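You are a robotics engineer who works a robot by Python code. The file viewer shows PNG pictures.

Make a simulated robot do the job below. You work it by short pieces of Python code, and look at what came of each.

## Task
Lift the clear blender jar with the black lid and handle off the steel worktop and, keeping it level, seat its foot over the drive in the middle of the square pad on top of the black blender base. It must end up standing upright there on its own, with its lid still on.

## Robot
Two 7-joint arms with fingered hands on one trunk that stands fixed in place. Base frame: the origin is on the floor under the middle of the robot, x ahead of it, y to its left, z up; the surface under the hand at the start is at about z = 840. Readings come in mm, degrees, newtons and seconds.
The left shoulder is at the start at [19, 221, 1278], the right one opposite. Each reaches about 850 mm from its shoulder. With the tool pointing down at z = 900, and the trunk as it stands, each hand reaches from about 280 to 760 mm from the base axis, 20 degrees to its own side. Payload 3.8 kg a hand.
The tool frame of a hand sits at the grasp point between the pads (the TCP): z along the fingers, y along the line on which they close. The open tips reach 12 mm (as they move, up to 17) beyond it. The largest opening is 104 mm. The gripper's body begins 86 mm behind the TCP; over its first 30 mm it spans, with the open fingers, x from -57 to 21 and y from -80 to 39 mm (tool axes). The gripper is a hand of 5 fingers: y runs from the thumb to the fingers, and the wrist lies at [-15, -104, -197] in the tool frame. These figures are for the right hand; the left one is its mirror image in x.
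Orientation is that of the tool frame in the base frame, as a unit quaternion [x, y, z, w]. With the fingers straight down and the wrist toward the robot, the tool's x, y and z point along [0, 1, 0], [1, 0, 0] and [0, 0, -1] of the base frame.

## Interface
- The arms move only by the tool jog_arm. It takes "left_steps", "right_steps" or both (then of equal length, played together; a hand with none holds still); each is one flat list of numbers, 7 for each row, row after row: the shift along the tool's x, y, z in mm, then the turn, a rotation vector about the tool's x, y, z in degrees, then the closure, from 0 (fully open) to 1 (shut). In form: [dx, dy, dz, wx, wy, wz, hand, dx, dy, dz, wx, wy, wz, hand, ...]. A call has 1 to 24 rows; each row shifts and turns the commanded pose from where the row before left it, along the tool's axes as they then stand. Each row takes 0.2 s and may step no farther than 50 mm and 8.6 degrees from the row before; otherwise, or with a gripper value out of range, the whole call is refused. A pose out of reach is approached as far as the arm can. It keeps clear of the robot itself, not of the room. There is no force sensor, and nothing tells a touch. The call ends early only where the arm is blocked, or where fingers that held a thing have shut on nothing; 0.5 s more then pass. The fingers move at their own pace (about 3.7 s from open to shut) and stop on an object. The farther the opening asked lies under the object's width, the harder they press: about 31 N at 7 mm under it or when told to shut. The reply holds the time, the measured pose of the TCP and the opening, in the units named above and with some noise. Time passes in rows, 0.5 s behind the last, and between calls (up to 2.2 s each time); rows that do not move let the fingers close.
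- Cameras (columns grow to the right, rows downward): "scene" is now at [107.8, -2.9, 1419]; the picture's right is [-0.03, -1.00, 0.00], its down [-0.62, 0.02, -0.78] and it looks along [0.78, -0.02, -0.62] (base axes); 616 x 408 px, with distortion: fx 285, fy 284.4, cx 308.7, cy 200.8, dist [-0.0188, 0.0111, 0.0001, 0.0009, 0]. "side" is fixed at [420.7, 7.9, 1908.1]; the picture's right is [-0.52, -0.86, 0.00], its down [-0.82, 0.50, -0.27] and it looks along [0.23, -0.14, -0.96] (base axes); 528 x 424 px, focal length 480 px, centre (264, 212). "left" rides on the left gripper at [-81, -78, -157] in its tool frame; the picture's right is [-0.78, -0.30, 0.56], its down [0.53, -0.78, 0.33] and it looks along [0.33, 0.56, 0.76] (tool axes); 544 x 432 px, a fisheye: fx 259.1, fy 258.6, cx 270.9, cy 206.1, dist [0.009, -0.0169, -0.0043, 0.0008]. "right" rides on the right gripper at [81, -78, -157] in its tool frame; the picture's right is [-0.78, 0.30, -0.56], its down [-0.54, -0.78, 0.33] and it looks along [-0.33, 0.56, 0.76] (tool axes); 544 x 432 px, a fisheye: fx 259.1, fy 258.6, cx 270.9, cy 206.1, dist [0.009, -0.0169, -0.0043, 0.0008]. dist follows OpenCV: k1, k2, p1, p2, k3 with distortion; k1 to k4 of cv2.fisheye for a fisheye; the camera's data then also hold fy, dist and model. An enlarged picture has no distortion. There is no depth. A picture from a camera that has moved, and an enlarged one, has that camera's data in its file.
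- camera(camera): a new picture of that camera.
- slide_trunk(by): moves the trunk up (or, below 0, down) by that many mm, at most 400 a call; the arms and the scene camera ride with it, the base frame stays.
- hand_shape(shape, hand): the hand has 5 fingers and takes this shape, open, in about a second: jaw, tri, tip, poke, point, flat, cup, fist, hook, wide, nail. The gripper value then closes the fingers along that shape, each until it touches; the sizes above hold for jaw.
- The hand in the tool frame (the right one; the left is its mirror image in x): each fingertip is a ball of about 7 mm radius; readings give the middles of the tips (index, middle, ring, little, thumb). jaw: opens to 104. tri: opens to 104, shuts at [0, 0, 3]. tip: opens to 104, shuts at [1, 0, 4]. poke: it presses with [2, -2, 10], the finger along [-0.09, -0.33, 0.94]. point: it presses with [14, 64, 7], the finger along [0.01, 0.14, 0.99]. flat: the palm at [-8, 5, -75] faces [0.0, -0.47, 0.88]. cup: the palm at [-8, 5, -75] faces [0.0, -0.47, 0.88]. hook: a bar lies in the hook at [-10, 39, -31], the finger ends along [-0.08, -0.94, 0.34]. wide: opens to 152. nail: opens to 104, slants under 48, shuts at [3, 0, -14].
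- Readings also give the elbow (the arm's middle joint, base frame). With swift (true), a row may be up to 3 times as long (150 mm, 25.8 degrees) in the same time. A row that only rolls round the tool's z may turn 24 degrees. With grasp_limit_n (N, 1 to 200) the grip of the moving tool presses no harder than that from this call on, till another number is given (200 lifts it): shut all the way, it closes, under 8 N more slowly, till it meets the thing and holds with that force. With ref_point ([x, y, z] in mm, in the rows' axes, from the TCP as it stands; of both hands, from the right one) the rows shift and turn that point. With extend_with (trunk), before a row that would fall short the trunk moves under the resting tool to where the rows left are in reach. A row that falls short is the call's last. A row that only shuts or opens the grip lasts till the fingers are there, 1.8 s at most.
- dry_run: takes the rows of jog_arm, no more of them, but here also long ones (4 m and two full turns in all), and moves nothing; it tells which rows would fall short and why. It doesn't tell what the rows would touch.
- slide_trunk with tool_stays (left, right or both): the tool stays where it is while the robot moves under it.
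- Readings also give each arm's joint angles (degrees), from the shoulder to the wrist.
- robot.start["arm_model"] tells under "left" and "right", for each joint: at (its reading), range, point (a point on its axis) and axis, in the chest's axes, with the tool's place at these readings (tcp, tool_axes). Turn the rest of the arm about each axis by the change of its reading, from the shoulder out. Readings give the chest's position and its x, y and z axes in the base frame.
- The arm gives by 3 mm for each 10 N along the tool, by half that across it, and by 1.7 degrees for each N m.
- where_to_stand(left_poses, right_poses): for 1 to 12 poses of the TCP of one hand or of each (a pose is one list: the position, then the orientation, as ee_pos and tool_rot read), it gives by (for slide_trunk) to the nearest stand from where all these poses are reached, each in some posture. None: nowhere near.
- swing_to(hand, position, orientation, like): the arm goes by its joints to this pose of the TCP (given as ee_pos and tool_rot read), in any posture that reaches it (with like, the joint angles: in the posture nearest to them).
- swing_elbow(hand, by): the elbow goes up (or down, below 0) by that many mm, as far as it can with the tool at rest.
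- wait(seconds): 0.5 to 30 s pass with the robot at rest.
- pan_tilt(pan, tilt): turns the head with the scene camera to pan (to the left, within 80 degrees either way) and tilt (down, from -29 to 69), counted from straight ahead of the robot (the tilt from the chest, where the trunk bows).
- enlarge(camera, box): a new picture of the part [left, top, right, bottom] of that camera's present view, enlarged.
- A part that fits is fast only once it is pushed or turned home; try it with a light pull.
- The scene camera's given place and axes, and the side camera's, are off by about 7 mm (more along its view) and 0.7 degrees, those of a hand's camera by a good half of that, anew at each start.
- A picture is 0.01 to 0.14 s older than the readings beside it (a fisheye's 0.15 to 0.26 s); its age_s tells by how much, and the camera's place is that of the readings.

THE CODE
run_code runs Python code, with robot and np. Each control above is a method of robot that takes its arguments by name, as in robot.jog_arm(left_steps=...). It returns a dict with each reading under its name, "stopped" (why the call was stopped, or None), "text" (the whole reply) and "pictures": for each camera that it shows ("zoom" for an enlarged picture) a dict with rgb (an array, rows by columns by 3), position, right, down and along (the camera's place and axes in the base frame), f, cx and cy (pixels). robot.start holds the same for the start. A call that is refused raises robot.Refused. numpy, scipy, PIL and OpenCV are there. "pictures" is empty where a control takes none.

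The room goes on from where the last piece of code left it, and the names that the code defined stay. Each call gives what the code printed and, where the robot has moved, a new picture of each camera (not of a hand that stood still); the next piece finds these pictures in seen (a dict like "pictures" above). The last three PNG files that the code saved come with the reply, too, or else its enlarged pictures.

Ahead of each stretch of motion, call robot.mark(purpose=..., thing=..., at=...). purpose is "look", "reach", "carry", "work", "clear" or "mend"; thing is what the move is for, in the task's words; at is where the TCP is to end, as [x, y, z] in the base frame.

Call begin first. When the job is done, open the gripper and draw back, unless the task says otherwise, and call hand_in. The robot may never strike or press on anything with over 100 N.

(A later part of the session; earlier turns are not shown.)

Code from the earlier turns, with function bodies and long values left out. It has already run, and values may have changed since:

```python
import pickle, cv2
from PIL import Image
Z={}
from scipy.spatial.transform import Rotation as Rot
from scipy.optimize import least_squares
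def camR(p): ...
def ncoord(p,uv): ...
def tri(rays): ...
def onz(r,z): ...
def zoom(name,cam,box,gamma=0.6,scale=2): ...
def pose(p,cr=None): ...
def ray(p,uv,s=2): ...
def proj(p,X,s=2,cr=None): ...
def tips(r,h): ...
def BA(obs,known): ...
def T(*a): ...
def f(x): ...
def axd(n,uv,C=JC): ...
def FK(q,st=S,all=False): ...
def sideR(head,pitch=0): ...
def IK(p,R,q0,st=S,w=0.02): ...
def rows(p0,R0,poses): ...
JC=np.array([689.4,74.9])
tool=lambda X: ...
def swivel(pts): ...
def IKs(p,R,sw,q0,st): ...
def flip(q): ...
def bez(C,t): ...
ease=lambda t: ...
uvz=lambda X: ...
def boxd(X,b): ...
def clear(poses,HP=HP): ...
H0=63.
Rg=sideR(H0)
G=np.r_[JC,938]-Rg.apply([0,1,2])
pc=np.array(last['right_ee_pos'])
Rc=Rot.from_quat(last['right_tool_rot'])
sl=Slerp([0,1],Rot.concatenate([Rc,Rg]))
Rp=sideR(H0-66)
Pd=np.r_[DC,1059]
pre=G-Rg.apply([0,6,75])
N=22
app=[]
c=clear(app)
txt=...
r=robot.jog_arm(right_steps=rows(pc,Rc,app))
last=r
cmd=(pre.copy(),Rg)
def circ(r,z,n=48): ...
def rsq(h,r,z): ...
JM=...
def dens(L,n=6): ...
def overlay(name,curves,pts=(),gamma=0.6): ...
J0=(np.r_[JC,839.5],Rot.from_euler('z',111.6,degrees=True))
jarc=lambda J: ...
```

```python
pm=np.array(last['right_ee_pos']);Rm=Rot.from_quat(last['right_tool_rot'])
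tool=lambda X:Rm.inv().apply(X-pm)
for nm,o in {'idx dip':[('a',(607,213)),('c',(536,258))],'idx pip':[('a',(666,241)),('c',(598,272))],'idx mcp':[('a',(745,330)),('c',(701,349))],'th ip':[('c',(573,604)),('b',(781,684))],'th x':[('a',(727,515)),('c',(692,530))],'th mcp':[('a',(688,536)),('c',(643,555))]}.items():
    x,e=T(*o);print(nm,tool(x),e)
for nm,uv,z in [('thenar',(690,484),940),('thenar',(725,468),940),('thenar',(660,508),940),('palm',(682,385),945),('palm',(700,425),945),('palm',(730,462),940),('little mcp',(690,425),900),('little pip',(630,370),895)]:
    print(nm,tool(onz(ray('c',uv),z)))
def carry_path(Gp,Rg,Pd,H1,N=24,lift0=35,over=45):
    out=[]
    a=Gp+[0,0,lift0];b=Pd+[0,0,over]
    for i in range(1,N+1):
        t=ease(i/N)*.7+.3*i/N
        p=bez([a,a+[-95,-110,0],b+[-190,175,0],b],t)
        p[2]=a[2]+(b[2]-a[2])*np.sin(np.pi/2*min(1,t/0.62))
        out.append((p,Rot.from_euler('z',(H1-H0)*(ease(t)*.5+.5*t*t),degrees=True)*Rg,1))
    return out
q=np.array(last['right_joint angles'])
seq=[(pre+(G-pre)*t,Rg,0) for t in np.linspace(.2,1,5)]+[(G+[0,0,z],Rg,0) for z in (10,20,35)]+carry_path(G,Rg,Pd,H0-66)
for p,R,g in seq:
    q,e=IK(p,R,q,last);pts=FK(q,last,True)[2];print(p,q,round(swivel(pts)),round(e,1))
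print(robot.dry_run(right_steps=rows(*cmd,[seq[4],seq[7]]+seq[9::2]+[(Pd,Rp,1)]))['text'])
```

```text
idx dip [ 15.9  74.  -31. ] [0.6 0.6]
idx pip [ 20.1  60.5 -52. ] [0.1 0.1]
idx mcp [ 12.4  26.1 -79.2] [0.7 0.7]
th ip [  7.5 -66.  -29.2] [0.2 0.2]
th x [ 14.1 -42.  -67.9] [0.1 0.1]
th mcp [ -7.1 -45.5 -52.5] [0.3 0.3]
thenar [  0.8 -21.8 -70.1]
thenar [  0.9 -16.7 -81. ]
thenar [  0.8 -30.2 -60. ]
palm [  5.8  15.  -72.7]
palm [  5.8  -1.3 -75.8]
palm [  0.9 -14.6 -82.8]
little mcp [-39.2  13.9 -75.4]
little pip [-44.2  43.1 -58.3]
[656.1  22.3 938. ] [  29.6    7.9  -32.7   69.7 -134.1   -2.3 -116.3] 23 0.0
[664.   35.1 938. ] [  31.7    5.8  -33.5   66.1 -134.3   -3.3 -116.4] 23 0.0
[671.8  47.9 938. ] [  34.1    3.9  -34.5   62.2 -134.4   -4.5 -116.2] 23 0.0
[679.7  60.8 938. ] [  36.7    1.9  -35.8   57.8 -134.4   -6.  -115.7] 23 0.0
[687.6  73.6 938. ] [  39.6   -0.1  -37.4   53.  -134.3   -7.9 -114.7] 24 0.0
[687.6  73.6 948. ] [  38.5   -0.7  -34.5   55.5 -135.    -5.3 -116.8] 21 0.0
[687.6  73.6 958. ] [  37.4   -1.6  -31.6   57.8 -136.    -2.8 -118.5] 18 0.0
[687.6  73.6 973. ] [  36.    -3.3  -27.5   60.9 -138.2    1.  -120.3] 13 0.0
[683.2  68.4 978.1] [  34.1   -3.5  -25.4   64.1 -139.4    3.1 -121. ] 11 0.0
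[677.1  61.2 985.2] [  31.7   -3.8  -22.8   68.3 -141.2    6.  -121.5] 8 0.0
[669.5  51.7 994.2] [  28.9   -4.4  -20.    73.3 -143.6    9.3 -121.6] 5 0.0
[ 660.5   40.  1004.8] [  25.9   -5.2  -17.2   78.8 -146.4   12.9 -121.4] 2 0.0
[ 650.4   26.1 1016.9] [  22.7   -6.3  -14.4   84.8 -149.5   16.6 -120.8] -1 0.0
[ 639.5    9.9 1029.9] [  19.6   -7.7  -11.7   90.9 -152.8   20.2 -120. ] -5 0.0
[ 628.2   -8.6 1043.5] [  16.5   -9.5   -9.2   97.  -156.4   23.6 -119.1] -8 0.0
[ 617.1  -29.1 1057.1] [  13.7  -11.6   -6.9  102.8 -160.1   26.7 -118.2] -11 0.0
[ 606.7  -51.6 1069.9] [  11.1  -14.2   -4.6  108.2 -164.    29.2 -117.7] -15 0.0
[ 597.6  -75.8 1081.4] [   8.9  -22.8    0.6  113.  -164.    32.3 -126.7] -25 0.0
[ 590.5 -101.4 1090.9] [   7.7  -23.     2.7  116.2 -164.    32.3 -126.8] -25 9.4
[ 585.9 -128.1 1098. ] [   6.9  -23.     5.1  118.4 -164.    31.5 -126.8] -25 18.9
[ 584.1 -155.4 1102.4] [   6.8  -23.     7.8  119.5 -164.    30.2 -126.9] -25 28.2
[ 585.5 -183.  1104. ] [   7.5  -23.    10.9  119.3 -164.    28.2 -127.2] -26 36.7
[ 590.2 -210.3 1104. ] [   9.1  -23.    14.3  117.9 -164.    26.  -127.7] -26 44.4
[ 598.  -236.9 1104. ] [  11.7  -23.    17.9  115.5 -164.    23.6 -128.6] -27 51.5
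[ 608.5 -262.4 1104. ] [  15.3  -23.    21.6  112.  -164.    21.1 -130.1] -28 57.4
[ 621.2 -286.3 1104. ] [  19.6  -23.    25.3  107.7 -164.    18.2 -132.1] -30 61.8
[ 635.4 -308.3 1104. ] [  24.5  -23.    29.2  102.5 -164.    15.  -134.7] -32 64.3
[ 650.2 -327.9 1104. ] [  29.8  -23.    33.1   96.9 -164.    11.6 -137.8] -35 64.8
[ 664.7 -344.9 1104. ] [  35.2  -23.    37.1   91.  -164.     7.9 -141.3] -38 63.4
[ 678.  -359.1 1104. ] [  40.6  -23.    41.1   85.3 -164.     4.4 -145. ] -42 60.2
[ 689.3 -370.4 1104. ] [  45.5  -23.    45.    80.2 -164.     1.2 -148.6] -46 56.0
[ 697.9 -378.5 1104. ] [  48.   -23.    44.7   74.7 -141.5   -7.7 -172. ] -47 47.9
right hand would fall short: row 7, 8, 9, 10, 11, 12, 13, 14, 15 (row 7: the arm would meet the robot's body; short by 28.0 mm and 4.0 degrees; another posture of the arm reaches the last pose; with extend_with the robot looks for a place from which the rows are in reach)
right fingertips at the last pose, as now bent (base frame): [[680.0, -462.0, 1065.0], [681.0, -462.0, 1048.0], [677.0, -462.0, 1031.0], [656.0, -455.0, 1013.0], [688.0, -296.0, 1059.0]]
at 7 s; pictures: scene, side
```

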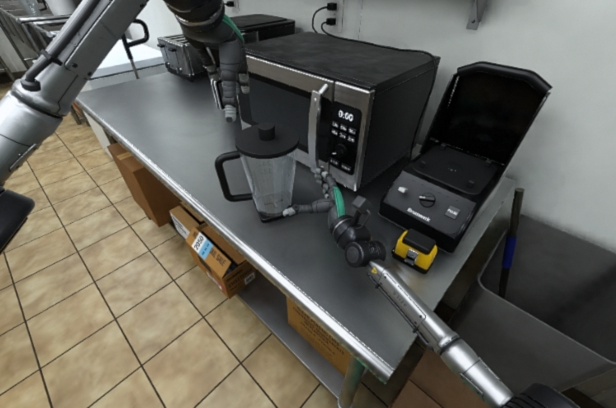

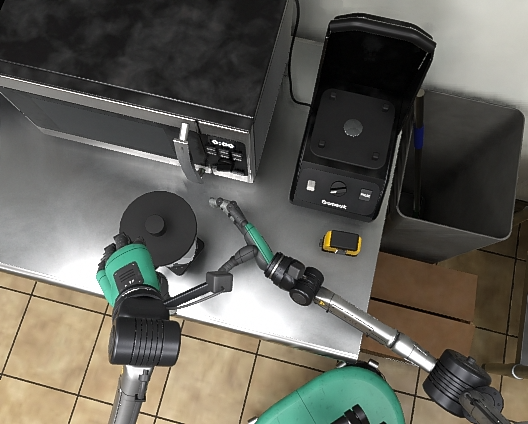

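```python
for sw in (60,75,90):
    q=np.array(last['right_joint angles'])
    for s in np.linspace(26,sw,10): q,e=IKs(pre,Rg,s,q,last)
    print(sw,q,FK(q,last,True)[2][3])
    for i,(p,R,g) in enumerate(seq+[(Pd,Rp,1),(Pd-Rp.apply([0,5,50]),Rp,1),(Pd-Rp.apply([0,10,110]),Rp,1)]):
        q,e=IK(p,R,q,last);pts=FK(q,last,True)[2]
        if i%3==1 or i>30: print('   ',p,q,round(swivel(pts)),round(e,1),pts[3])
```

```text
60 [  44.9   24.7  -65.4   73.   -77.3  -21.2 -142.9] [ 220.4 -319.1 1014.1]
    [664.   35.1 938. ] [  47.5   18.9  -66.2   66.1  -79.2  -21.  -141.1] 58 0.0 [ 234.6 -290.5 1016.2]
    [687.6  73.6 938. ] [  52.3    9.5  -68.7   53.   -84.9  -21.4 -133.6] 58 0.0 [ 255.7 -242.5 1028.2]
    [687.6  73.6 973. ] [  52.7   12.4  -66.2   60.9  -69.3  -19.6 -150.5] 56 0.0 [ 256.5 -258.  1031.7]
    [669.5  51.7 994.2] [  53.    20.6  -68.5   73.3  -54.5  -23.1 -162. ] 61 0.0 [ 250.7 -298.3 1037.1]
    [ 639.5    9.9 1029.9] [  54.2   32.6  -71.2   90.8  -39.9  -31.6 -171.9] 67 0.0 [ 236.9 -355.4 1055.3]
    [ 606.7  -51.6 1069.9] [  61.8   46.3  -79.6  108.2  -30.7  -47.1 -172. ] 78 0.0 [ 221.9 -412.5 1100.9]
    [ 585.9 -128.1 1098. ] [  67.6   56.1  -84.4  119.5  -24.8  -63.  -172. ] 84 0.0 [ 199.5 -447.5 1134.3]
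    [ 590.2 -210.3 1104. ] [  68.1   60.3  -83.9  120.3  -21.8  -74.7 -171.9] 85 0.0 [ 185.2 -460.5 1143.6]
    [ 621.2 -286.3 1104. ] [  68.7   59.4  -81.9  111.6  -18.8  -79.5 -171.6] 86 0.0 [ 189.6 -458.  1144.7]
    [ 664.7 -344.9 1104. ] [  70.4   55.1  -80.4   97.9  -16.5  -78.4 -171.7] 85 0.0 [ 207.8 -444.1 1143. ]
    [ 697.9 -378.5 1104. ] [  71.9   50.4  -79.7   86.2  -15.7  -75.5 -171.7] 85 0.0 [ 225.7 -428.1 1141.5]
    [ 697.9 -378.5 1059. ] [  68.6   48.2  -81.5   82.   -19.1  -74.8 -166.5] 86 0.0 [ 227.9 -419.6 1125.9]
    [ 648.2 -370.9 1059. ] [  66.2   55.3  -82.1   95.8  -19.6  -81.7 -166.3] 87 0.0 [ 200.7 -444.9 1129.8]
    [ 588.6 -362.8 1059. ] [  63.4   62.8  -83.3  110.   -20.9  -89.1 -165.4] 89 0.0 [ 169.8 -467.7 1136.9]
75 [  55.    27.4  -81.6   73.   -69.9  -29.3 -137.3] [ 244.7 -329.7 1046.4]
    [664.   35.1 938. ] [  56.3   21.3  -81.6   66.1  -70.6  -28.5 -136.3] 73 0.0 [ 256.5 -300.4 1045.4]
    [687.6  73.6 938. ] [  58.9   11.2  -82.5   53.   -74.4  -27.3 -131. ] 72 0.0 [ 271.4 -249.3 1049.9]
    [687.6  73.6 973. ] [  60.6   14.7  -80.7   60.9  -63.   -26.2 -143. ] 71 0.0 [ 274.7 -267.5 1059. ]
    [669.5  51.7 994.2] [  61.2   22.6  -81.4   73.3  -52.7  -28.9 -152.3] 74 0.0 [ 268.7 -306.9 1066.4]
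    [ 639.5    9.9 1029.9] [  63.1   34.4  -82.8   90.8  -40.2  -36.  -162.5] 77 0.0 [ 253.4 -362.  1085.8]
    [ 606.7  -51.6 1069.9] [  64.3   46.6  -82.4  108.2  -30.6  -47.8 -170.2] 80 0.0 [ 225.2 -413.3 1108.2]
    [ 585.9 -128.1 1098. ] [  67.6   56.1  -84.4  119.5  -24.8  -63.  -172. ] 84 0.0 [ 199.5 -447.5 1134.3]
    [ 590.2 -210.3 1104. ] [  68.1   60.3  -83.9  120.3  -21.8  -74.7 -171.9] 85 0.0 [ 185.2 -460.5 1143.6]
    [ 621.2 -286.3 1104. ] [  68.7   59.4  -81.9  111.6  -18.8  -79.5 -171.6] 86 0.0 [ 189.6 -458.  1144.7]
    [ 664.7 -344.9 1104. ] [  70.4   55.1  -80.4   97.9  -16.5  -78.4 -171.7] 85 0.0 [ 207.8 -444.1 1143. ]
    [ 697.9 -378.5 1104. ] [  71.9   50.4  -79.7   86.2  -15.7  -75.5 -171.7] 85 0.0 [ 225.7 -428.1 1141.5]
    [ 697.9 -378.5 1059. ] [  68.6   48.2  -81.5   82.   -19.1  -74.8 -166.5] 86 0.0 [ 227.9 -419.6 1125.9]
    [ 648.2 -370.9 1059. ] [  66.2   55.3  -82.1   95.8  -19.6  -81.7 -166.3] 87 0.0 [ 200.7 -444.9 1129.8]
    [ 588.6 -362.8 1059. ] [  63.4   62.8  -83.3  110.   -20.9  -89.1 -165.4] 89 0.0 [ 169.8 -467.7 1136.9]
90 [  65.5   27.4  -98.1   73.   -62.7  -37.  -131.1] [ 268.  -329.8 1081. ]
    [664.   35.1 938. ] [  65.8   21.4  -97.7   66.1  -62.4  -35.8 -130.4] 89 0.0 [ 277.5 -300.6 1077.6]
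    [687.6  73.6 938. ] [  66.3   11.2  -97.5   53.   -64.3  -33.3 -126.5] 88 0.0 [ 287.1 -249.3 1075.2]
    [687.6  73.6 973. ] [  69.2   15.   -96.1   60.9  -56.   -32.6 -135.4] 87 0.0 [ 291.9 -268.4 1090. ]
    [669.5  51.7 994.2] [  71.    22.8  -96.3   73.3  -49.   -35.1 -142.8] 88 0.0 [ 287.3 -307.6 1101.7]
    [ 639.5    9.9 1029.9] [  74.2   34.3  -97.2   90.8  -39.1  -41.3 -152.4] 90 0.0 [ 271.7 -362.  1123.9]
    [ 606.7  -51.6 1069.9] [  77.2   46.6  -97.3  108.2  -29.7  -51.9 -161.2] 90 0.0 [ 242.1 -413.4 1146.9]
    [ 585.9 -128.1 1098. ] [  78.3   56.1  -96.2  119.5  -23.4  -65.2 -166.5] 90 0.0 [ 210.2 -447.4 1161.3]
    [ 590.2 -210.3 1104. ] [  78.    60.3  -94.8  120.3  -19.8  -76.3 -167.6] 91 0.0 [ 193.6 -460.6 1165.9]
    [ 621.2 -286.3 1104. ] [  78.3   59.6  -93.   111.6  -16.   -80.8 -167.4] 91 0.0 [ 197.  -458.5 1166.8]
    [ 664.7 -344.9 1104. ] [  79.1   55.4  -91.4   97.9  -13.   -79.6 -167.3] 92 0.0 [ 214.3 -445.1 1165.5]
    [ 697.9 -378.5 1104. ] [  79.8   50.9  -90.6   86.2  -11.5  -76.6 -167.2] 92 0.0 [ 231.5 -429.3 1163.7]
    [ 697.9 -378.5 1059. ] [  76.1   48.4  -92.4   82.   -14.6  -76.1 -162. ] 93 0.0 [ 235.6 -420.4 1147.2]
    [ 648.2 -370.9 1059. ] [  74.8   55.5  -93.2   95.8  -15.7  -83.1 -162. ] 94 0.0 [ 209.2 -445.5 1151. ]
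    [ 588.6 -362.8 1059. ] [  73.1   62.9  -94.5  110.   -17.7  -90.4 -161.6] 94 0.0 [ 178.7 -467.9 1156. ]
at 7 s; pictures: none, as the robot has not moved
```

```python
robot.mark(purpose="reach",thing="clear blender jar",at=[689,75,938])
r=robot.swing_elbow(hand='right',by=130);print(r['text']);last=r
print((Rg.inv()*Rot.from_quat(r['right_tool_rot'])).as_rotvec(degrees=True))
print(robot.dry_run(right_steps=rows(*cmd,[seq[4],seq[7]]+seq[9::2]+[(Pd,Rp,1)]))['text'])
print(robot.dry_run(right_steps=[0,0,0,0,0,0,0])['text'],tips(r,'right'))
```

```text
clock: 9.8
left_ee_pos: [588.7, 104.6, 1175.6]
left_tool_rot: [0.707, 0.707, 0.0, -0.001]
left_grip_width: 103.6
left_shape: jaw
left_fingertips: [[-6.4, 57.9, 3.0], [10.3, 58.9, 4.6], [27.9, 59.2, 0.2], [43.5, 56.7, -18.9], [0.2, -58.7, 2.2]]
left_joint angles: [82.1, 23.2, -45.4, 87.8, 43.7, -102.7, 40.9]
left_elbow: [307.9, 319.9, 1176.8]
right_ee_pos: [650.7, 9.7, 939.1]
right_tool_rot: [0.601, 0.368, 0.604, -0.371]
right_grip_width: 151.5
right_shape: wide
right_fingertips: [[6.1, 83.4, -13.9], [-10.8, 83.6, -12.1], [-28.2, 83.7, -17.8], [-46.7, 77.6, -37.9], [-0.8, -82.5, -15.3]]
right_joint angles: [67.7, 27.4, -101.3, 73.3, -61.5, -38.4, -129.4]
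right_elbow: [270.7, -327.9, 1087.3]
trunk travel left (down, up): [-289.0, 167.0]
chest position: [-7.3, -0.2, 1216.6]
chest axes: [[0.9971, -0.0001, -0.0762], [0.0001, 1.0, -0.0001], [0.0762, 0.0001, 0.9971]]
head pan, tilt: [-1.7, 36.6]
[0.  0.3 0.1]
every row is in reach
right fingertips at the last pose, as now bent (base frame): [[680.0, -462.0, 1065.0], [681.0, -462.0, 1048.0], [677.0, -462.0, 1031.0], [656.0, -455.0, 1013.0], [688.0, -296.0, 1059.0]]
every row is in reach
right fingertips at the last pose, as now bent (base frame): [[717.0, -42.0, 944.0], [717.0, -41.0, 927.0], [716.0, -45.0, 910.0], [701.0, -61.0, 892.0], [568.0, 33.0, 939.0]] [[718.7 -40.5 945. ]
 [719.7 -38.9 928.1]
 [717.3 -43.9 910.7]
 [702.7 -59.  892.1]
 [570.2  33.5 938.3]]
at 10 s; pictures: scene, side
```

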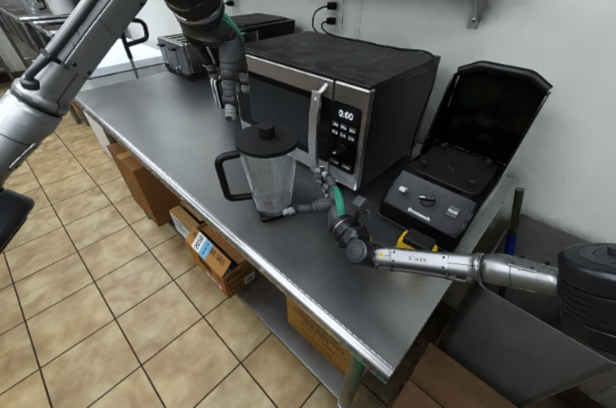

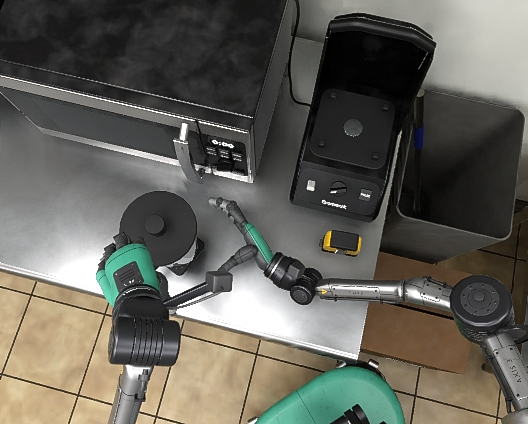

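```python
G=np.r_[JC,933]-Rg.apply([0,3.5,1.0])
robot.mark(purpose="reach",thing="clear blender jar",at=[float(v) for v in G])
ps=[(pre+(G-pre)*ease(i/7),Rg,0) for i in range(1,8)]+[(G,Rg,1),(G,Rg,1)]
r=robot.jog_arm(right_steps=rows(*cmd,ps));print(r['text']);last=r;cmd=(G.copy(),Rg);print(G)
zoom('a','side',[110,170,300,310]);overlay('a',jarc(J0),tips(last,'right'))
zoom('b','scene',[200,110,350,240]);overlay('b',jarc(J0),tips(last,'right'))
zoom('c','left',[265,130,480,330]);overlay('c',jarc(J0),tips(last,'right'))
```

```text
clock: 14.2
left_ee_pos: [588.5, 104.6, 1175.7]
left_tool_rot: [0.707, 0.707, 0.001, 0.0]
left_grip_width: 103.6
left_shape: jaw
left_fingertips: [[-6.4, 57.9, 3.0], [10.3, 58.9, 4.6], [27.9, 59.2, 0.2], [43.5, 56.7, -18.9], [0.2, -58.7, 2.2]]
left_joint angles: [82.1, 23.2, -45.4, 87.8, 43.7, -102.7, 40.9]
left_elbow: [307.9, 319.9, 1176.8]
right_ee_pos: [685.5, 73.1, 933.8]
right_tool_rot: [0.599, 0.37, 0.606, -0.37]
right_grip_width: 99.7
right_shape: wide
right_fingertips: [[5.4, 64.3, -1.0], [-12.3, 59.1, 3.8], [-28.1, 59.0, -0.3], [-42.5, 53.0, -17.5], [-0.3, -56.3, 2.7]]
right_joint angles: [67.7, 10.8, -101.4, 52.7, -63.1, -35.4, -124.1]
right_elbow: [290.0, -246.6, 1076.4]
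right joints allow a turn about the tool's z of: [110.0, -30.0]
trunk travel left (down, up): [-289.0, 167.0]
chest position: [-7.6, -0.2, 1217.1]
chest axes: [[0.9971, 0.0, -0.0757], [0.0, 1.0, -0.0001], [0.0757, 0.0001, 0.9971]]
head pan, tilt: [-1.7, 36.6]
[685.8  75.6 933. ]
at 14 s; pictures: scene, right, side, a.png, b.png, c.png
```

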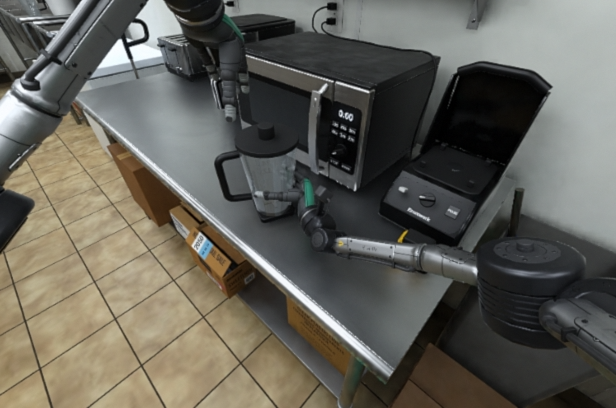

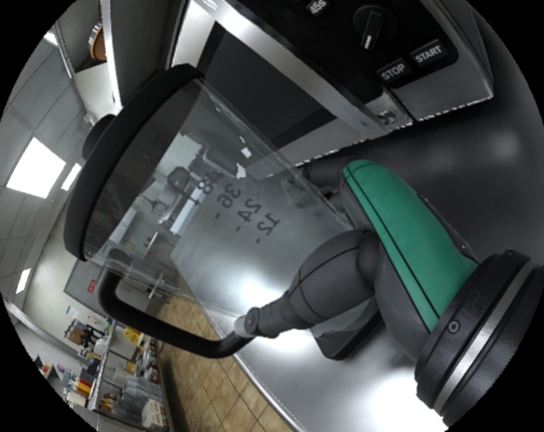

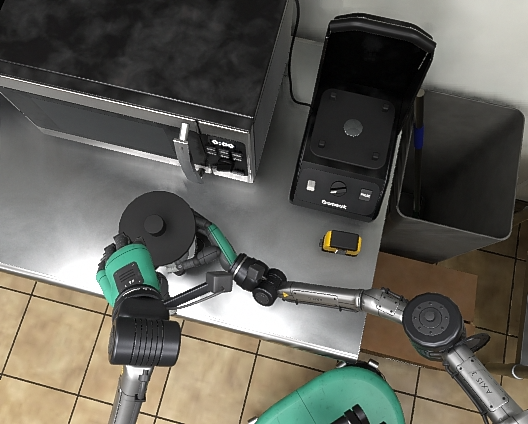

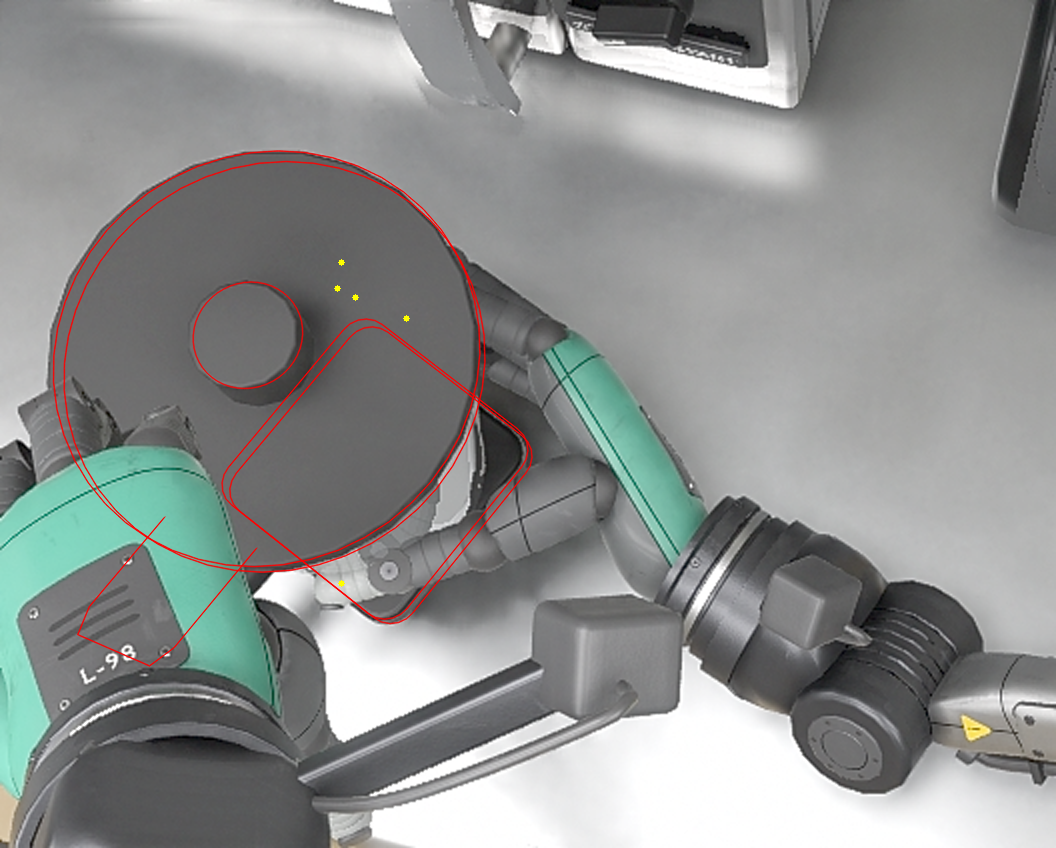

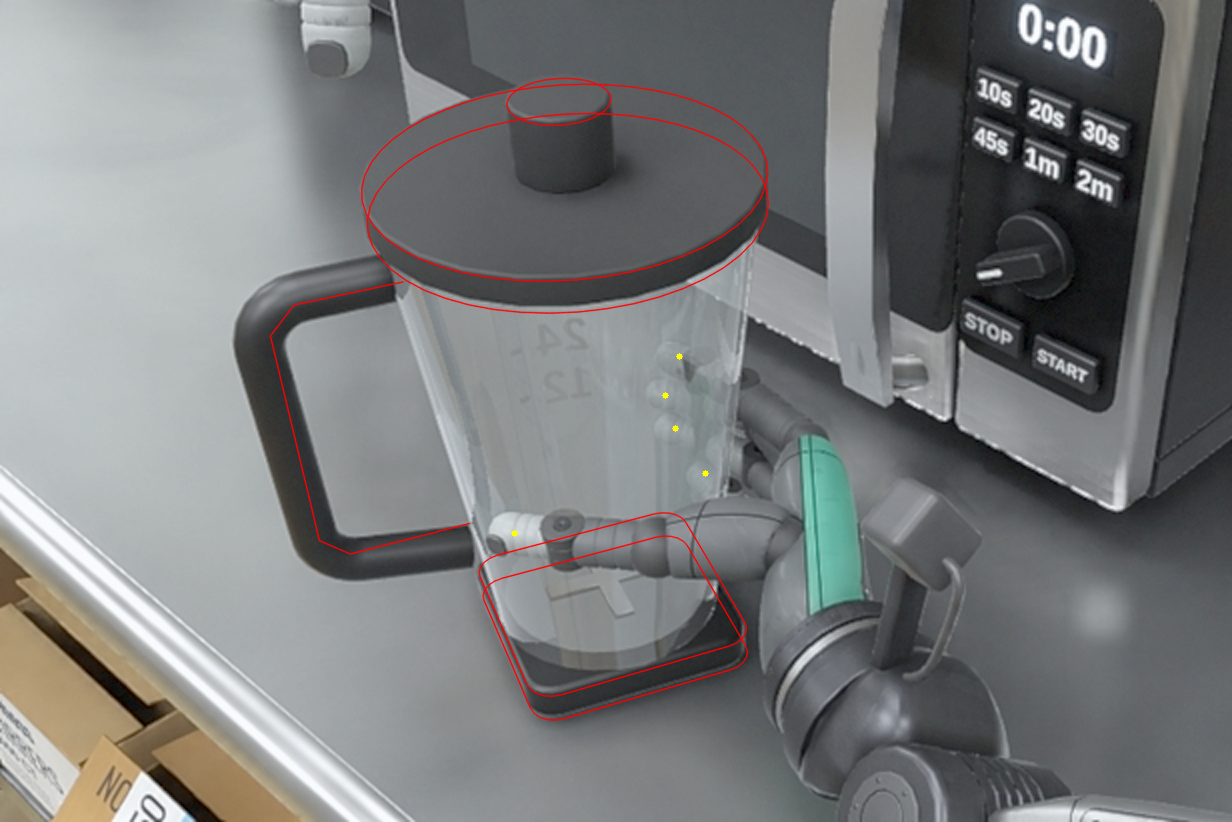

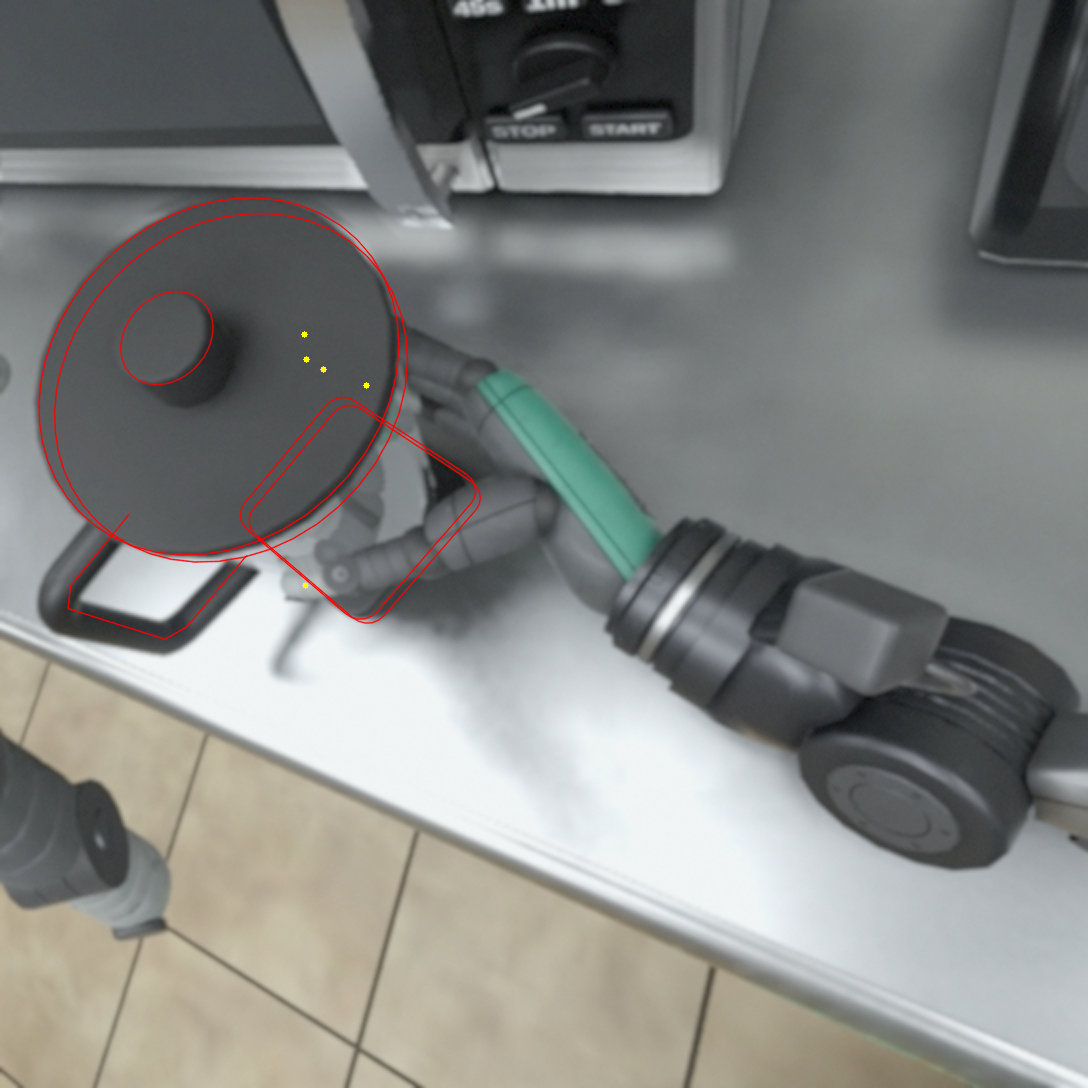

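```python
grasp_read=last
ref=robot.camera(camera='right')['pictures']['right'];ref['cam']='right';Z['ref']=ref
robot.mark(purpose="carry",thing="clear blender jar",at=[698,-378,1055])
ps=[(G+[0,0,35*ease(i/6)],Rg,1) for i in range(1,7)]
r=robot.jog_arm(right_steps=rows(*cmd,ps));last=r;cmd=(ps[-1][0],Rg)
def show(r): print('\n'.join(l for l in r['text'].split('\n') if not l.startswith(('left','trunk','chest a','head'))),r['stopped'])
show(r)
def TP(r): return np.array(r['right_ee_pos'],float),Rot.from_quat(r['right_tool_rot'])
pg,Rgm=TP(grasp_read)
JT=(Rgm.inv().apply(J0[0]-pg),Rgm.inv()*J0[1])
def Jnow(r): p,R=TP(r);return p+R.apply(JT[0]),R*JT[1]
J=Jnow(last);print(J[0],J[1].as_euler('xyz',degrees=True))
zoom('a','side',[110,170,300,310]);overlay('a',jarc(J),tips(last,'right'))
zoom('b','scene',[200,100,350,230]);overlay('b',jarc(J),tips(last,'right'))
now=robot.camera(camera='right')['pictures']['right']
def diff(a,b,n='d.png'):
    g=lambda x:(255*(cv2.cvtColor(x,cv2.COLOR_RGB2GRAY)/255.)**.6).astype(np.uint8)
    Image.fromarray(cv2.resize(np.dstack([g(a),g(b),g(b)]),None,fx=2,fy=2,interpolation=cv2.INTER_CUBIC)).save(n)
diff(ref['rgb'],now['rgb'])
```

```text
clock: 16.5
right_ee_pos: [686.7, 75.7, 968.1]
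right_tool_rot: [0.604, 0.37, 0.602, -0.369]
right_grip_width: 100.6
right_shape: wide
right_fingertips: [[4.9, 57.5, 3.2], [-12.6, 57.5, 4.7], [-29.1, 56.6, -0.5], [-43.0, 58.2, -19.5], [0.3, -54.6, 3.0]]
right_joint angles: [70.7, 14.9, -99.3, 61.5, -54.2, -34.3, -134.4]
right_elbow: [295.5, -268.8, 1090.8]
right joints allow a turn about the tool's z of: [70.0, -40.0]
chest position: [-7.0, -0.1, 1217.6] None
[689.6  76.8 873.8] [  0.7   0.2 111.5]
at 16 s; pictures: scene, right, side, a.png, b.png, d.png
```

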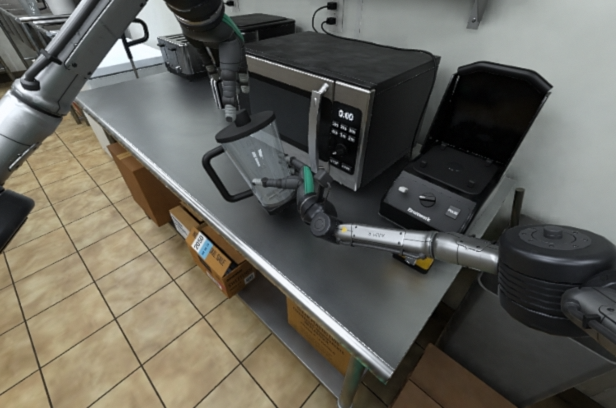

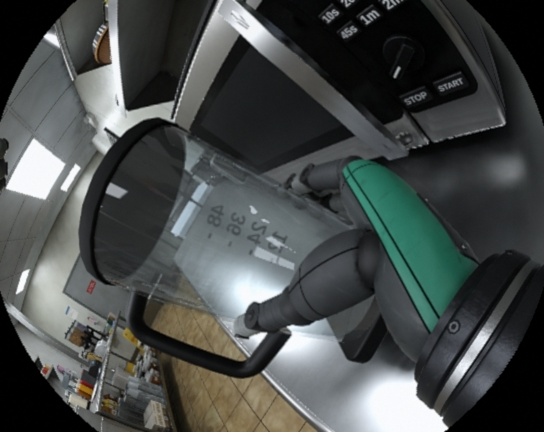

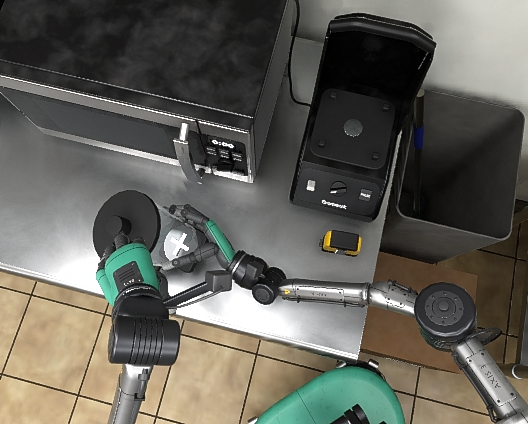

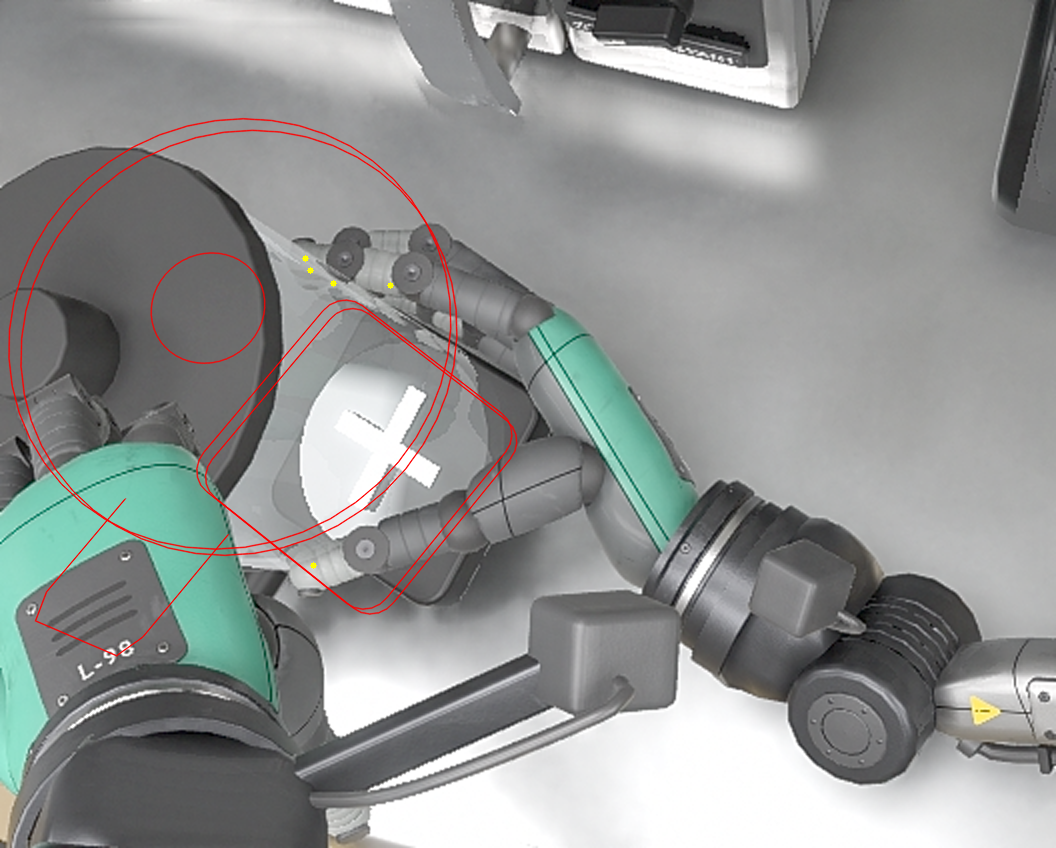

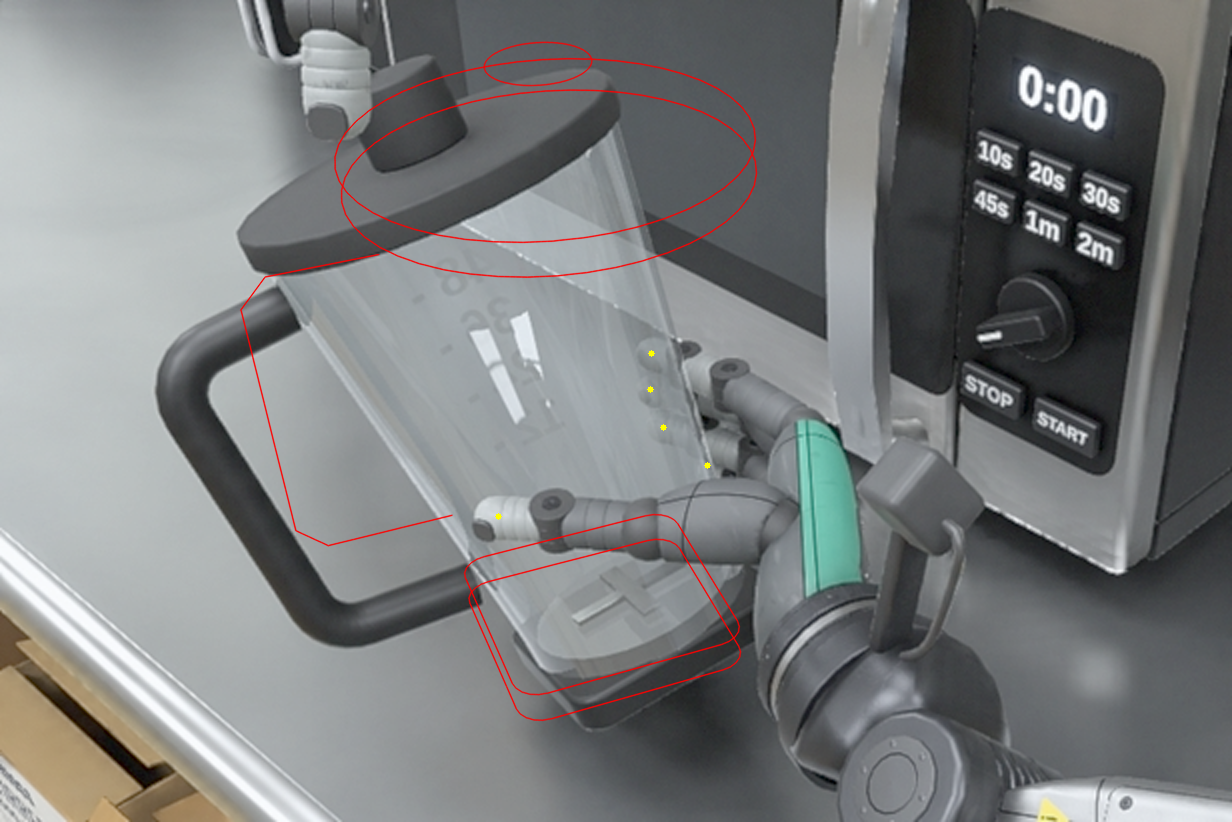

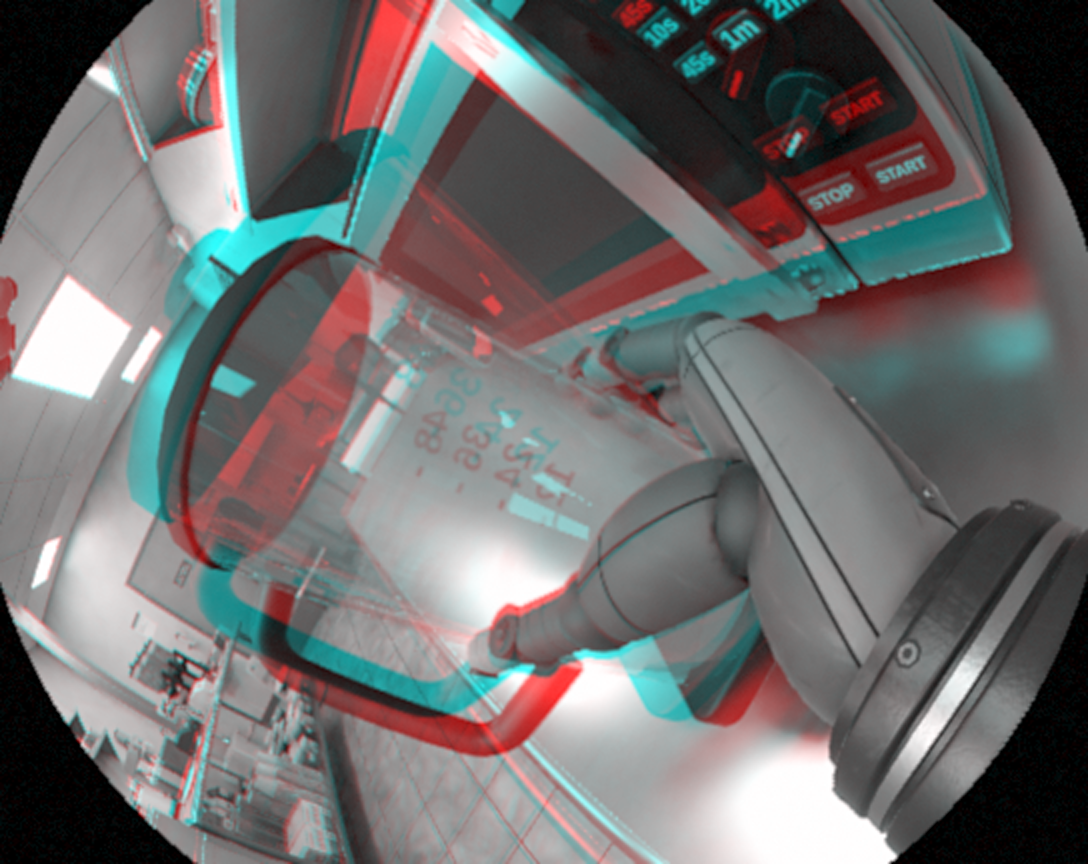

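```python
zoom('a','side',[85,170,245,300],0.55)
zoom('b','scene',[195,100,335,222],0.55)
zoom('c','left',[230,130,420,300],0.55)
```

```text
at 16 s; pictures: a.png, b.png, c.png
```

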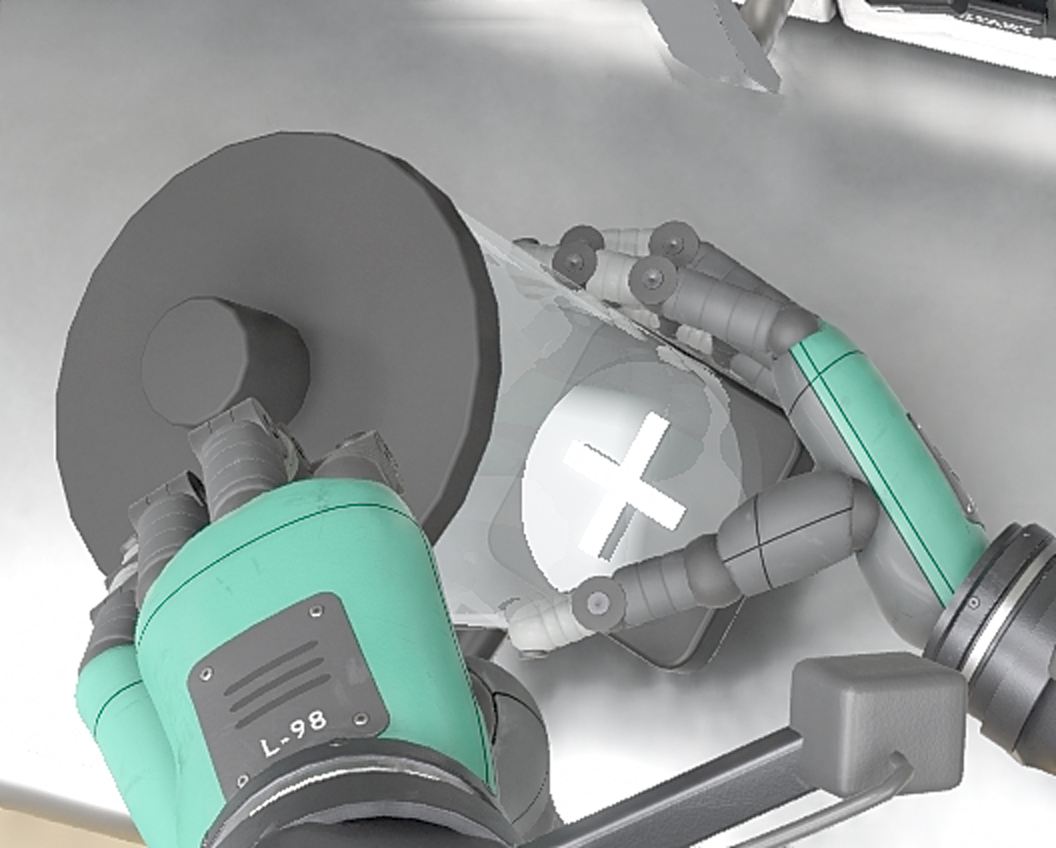

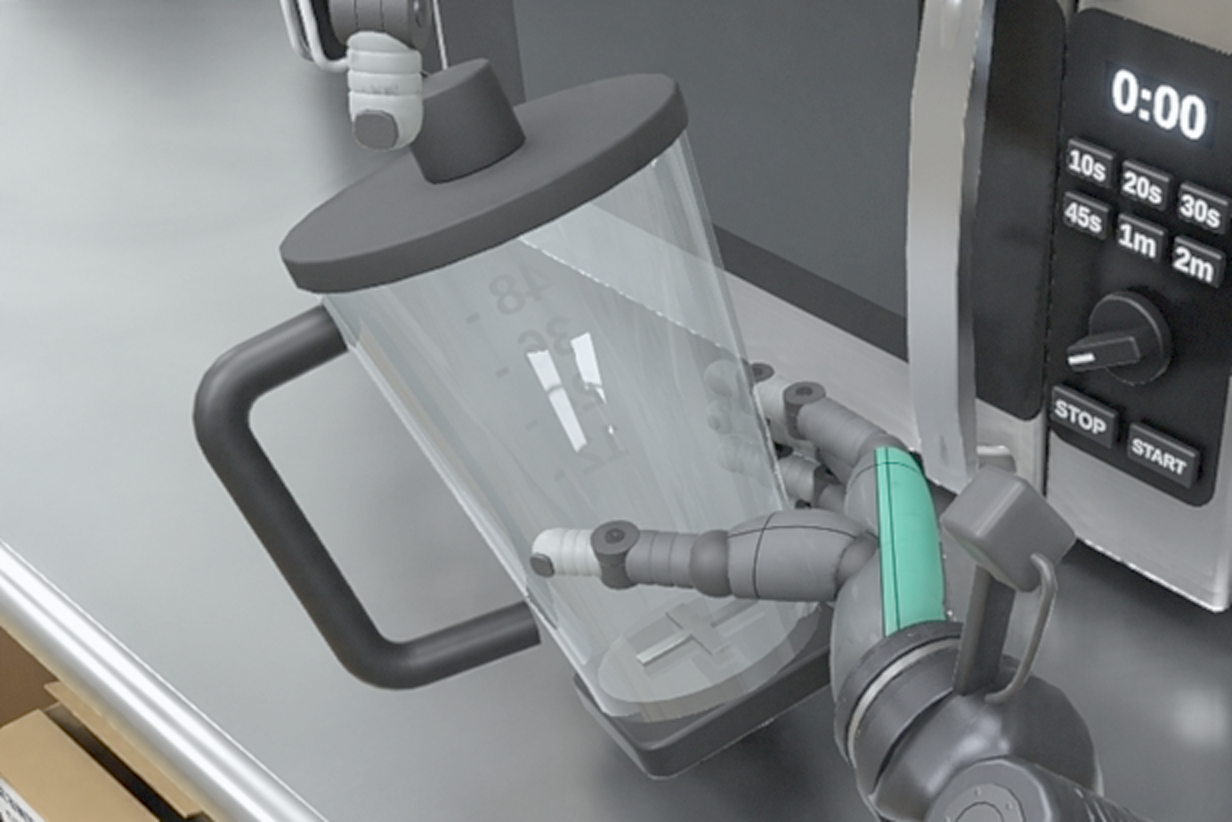

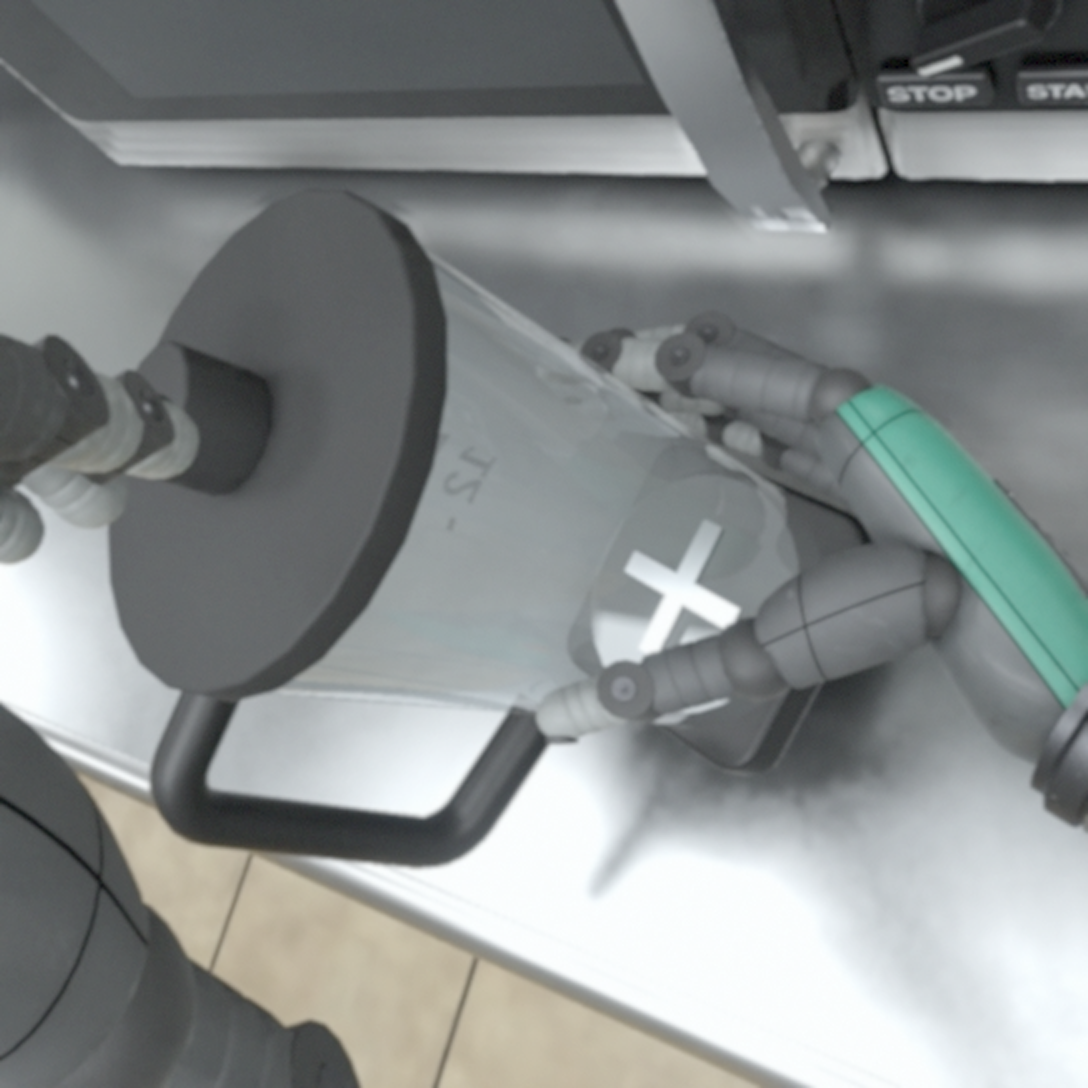

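```python
JM[5]=np.array([[62,0,186],[100,0,186],[113,0,174],[113,0,80],[100,0,68],[53,0,68.]])
JP={'knob':[0,0,240],'cross':[0,0,25.2],'ht':[110,0,179.6],'hb':[108.3,0,75.8]}
def segd(uv,L):
    a=L[:-1];d=L[1:]-a;t=np.clip(((uv-a)*d).sum(1)/np.maximum((d*d).sum(1),1e-9),0,1)
    return np.linalg.norm(a+d*t[:,None]-uv,axis=1).min()
def fitjar(J,pts,edges):
    def mk(x): return J[0]+x[:3],Rot.from_rotvec(x[3:],degrees=True)*J[1]
    def f(x,use):
        p,R=mk(x);r=[]
        for n,k,uv,w in pts: r+=list(w*(proj(n,p+R.apply(JP[k]))[0]-uv))
        if use:
            for n,k,uvs in edges:
                L=proj(n,p+R.apply(JM[k]));r+=[segd(np.array(uv,float),L) for uv in uvs]
        return np.r_[r,1e-3*x]
    x=np.zeros(6)
    if len(pts)>3: x=least_squares(f,x,args=(False,)).x
    res=least_squares(f,x,args=(True,),loss='soft_l1',f_scale=2);print('rms',np.sqrt(np.mean(res.fun**2)))
    return mk(res.x)
def desc(J):
    z=J[1].apply([0,0,1]);x=J[1].apply([1,0,0])
    print('foot',J[0],'tilt',round(np.degrees(np.arccos(z[2])),1),'toward',round(np.degrees(np.arctan2(z[1],z[0]))),'handle',round(np.degrees(np.arctan2(x[1],x[0])),1),'foot z range',jarc(J)[3][:,2].min().round(1),jarc(J)[3][:,2].max().round(1))
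J1=fitjar(J,[('a','knob',(195,362),1),('a','cross',(626,484),1),('c','cross',(681,588),1),('b','cross',(699,630),.5),('b','ht',(226,392),.3),('b','hb',(391,661),.3),('c','ht',(186,805),.3),('c','hb',(446,835),.3)],
 [('a',0,[(280,131),(224,147),(173,177),(127,220),(92,272),(68,330),(56,392),(58,455),(72,512),(331,133),(470,290),(480,372),(458,465)]),
  ('c',0,[(277,203),(232,241),(195,293),(110,540),(113,600),(135,650),(415,330),(400,470),(350,575)]),
  ('b',0,[(281,245),(330,200),(570,88),(640,73),(400,243),(550,183)]),
  ('a',4,[(615,635),(660,662),(720,615),(760,395)]),('b',3,[(700,762),(800,703),(620,745)])])
desc(J1)
pm,Rm=TP(last)
print('in tool',Rm.inv().apply(J1[0]-pm),(Rm.inv()*J1[1]).apply([0,0,1])*100, (Rm.inv()*J1[1]*JT[1].inv()).as_rotvec(degrees=True))
tj=J1[1].inv().apply(tips(last,'right')-J1[0]);print(np.c_[np.hypot(tj[:,0],tj[:,1]),np.degrees(np.arctan2(tj[:,1],tj[:,0])),tj[:,2]])
tj=J0[1].inv().apply(tips(grasp_read,'right')-J0[0]);print(np.c_[np.hypot(tj[:,0],tj[:,1]),np.degrees(np.arctan2(tj[:,1],tj[:,0])),tj[:,2]])
for h in (0,13,40,80,100,120): print(h,Rm.inv().apply(J1[0]+J1[1].apply([0,0,h])-pm))
print(Rm.inv().apply(jarc(J1)[4]-pm)[[2,8,14,20]]); print(jarc(J1)[3][[2,8,14,20]],jarc(J0)[3][[2,8,14,20]])
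for n in 'abc': overlay(n,jarc(J1),tips(last,'right'))
```

```text
rms 2.342353415801877
foot [678.8  55.1 874.4] tilt 21.8 toward 64 handle 120.4 foot z range 851.8 897.0
in tool [-93.8   2.3 -21.7] [93.  -0.7 36.8] [  6.9 -21.1   0.6]
[[  57.4 -158.6  100.6]
 [  56.  -150.8   84.8]
 [  54.9 -149.6   67.6]
 [  58.6 -161.8   47.7]
 [  57.5   46.4   96.9]]
[[  61.8 -142.6  100. ]
 [  56.5 -138.    82.3]
 [  56.6 -142.    66.5]
 [  54.6 -160.6   51.9]
 [  59.    42.2   93.7]]
0 [-93.8   2.3 -21.7]
13 [-81.7   2.2 -16.9]
40 [-56.6   2.   -7. ]
80 [-19.4   1.8   7.7]
100 [-0.8  1.7 15.1]
120 [17.8  1.5 22.5]
[[ -78.2  -58.6  -25.5]
 [ -58.8   11.5  -73.2]
 [ -84.3   63.    -7.9]
 [-103.7   -7.1   39.8]]
[[620.6  74.9 877.5]
 [661.4   0.6 897. ]
 [736.9  35.3 871.3]
 [696.1 109.6 851.8]] [[633.6 100.9 839.5]
 [663.4  19.1 839.5]
 [745.2  48.9 839.5]
 [715.4 130.7 839.5]]
at 16 s; pictures: a.png, b.png, c.png
```

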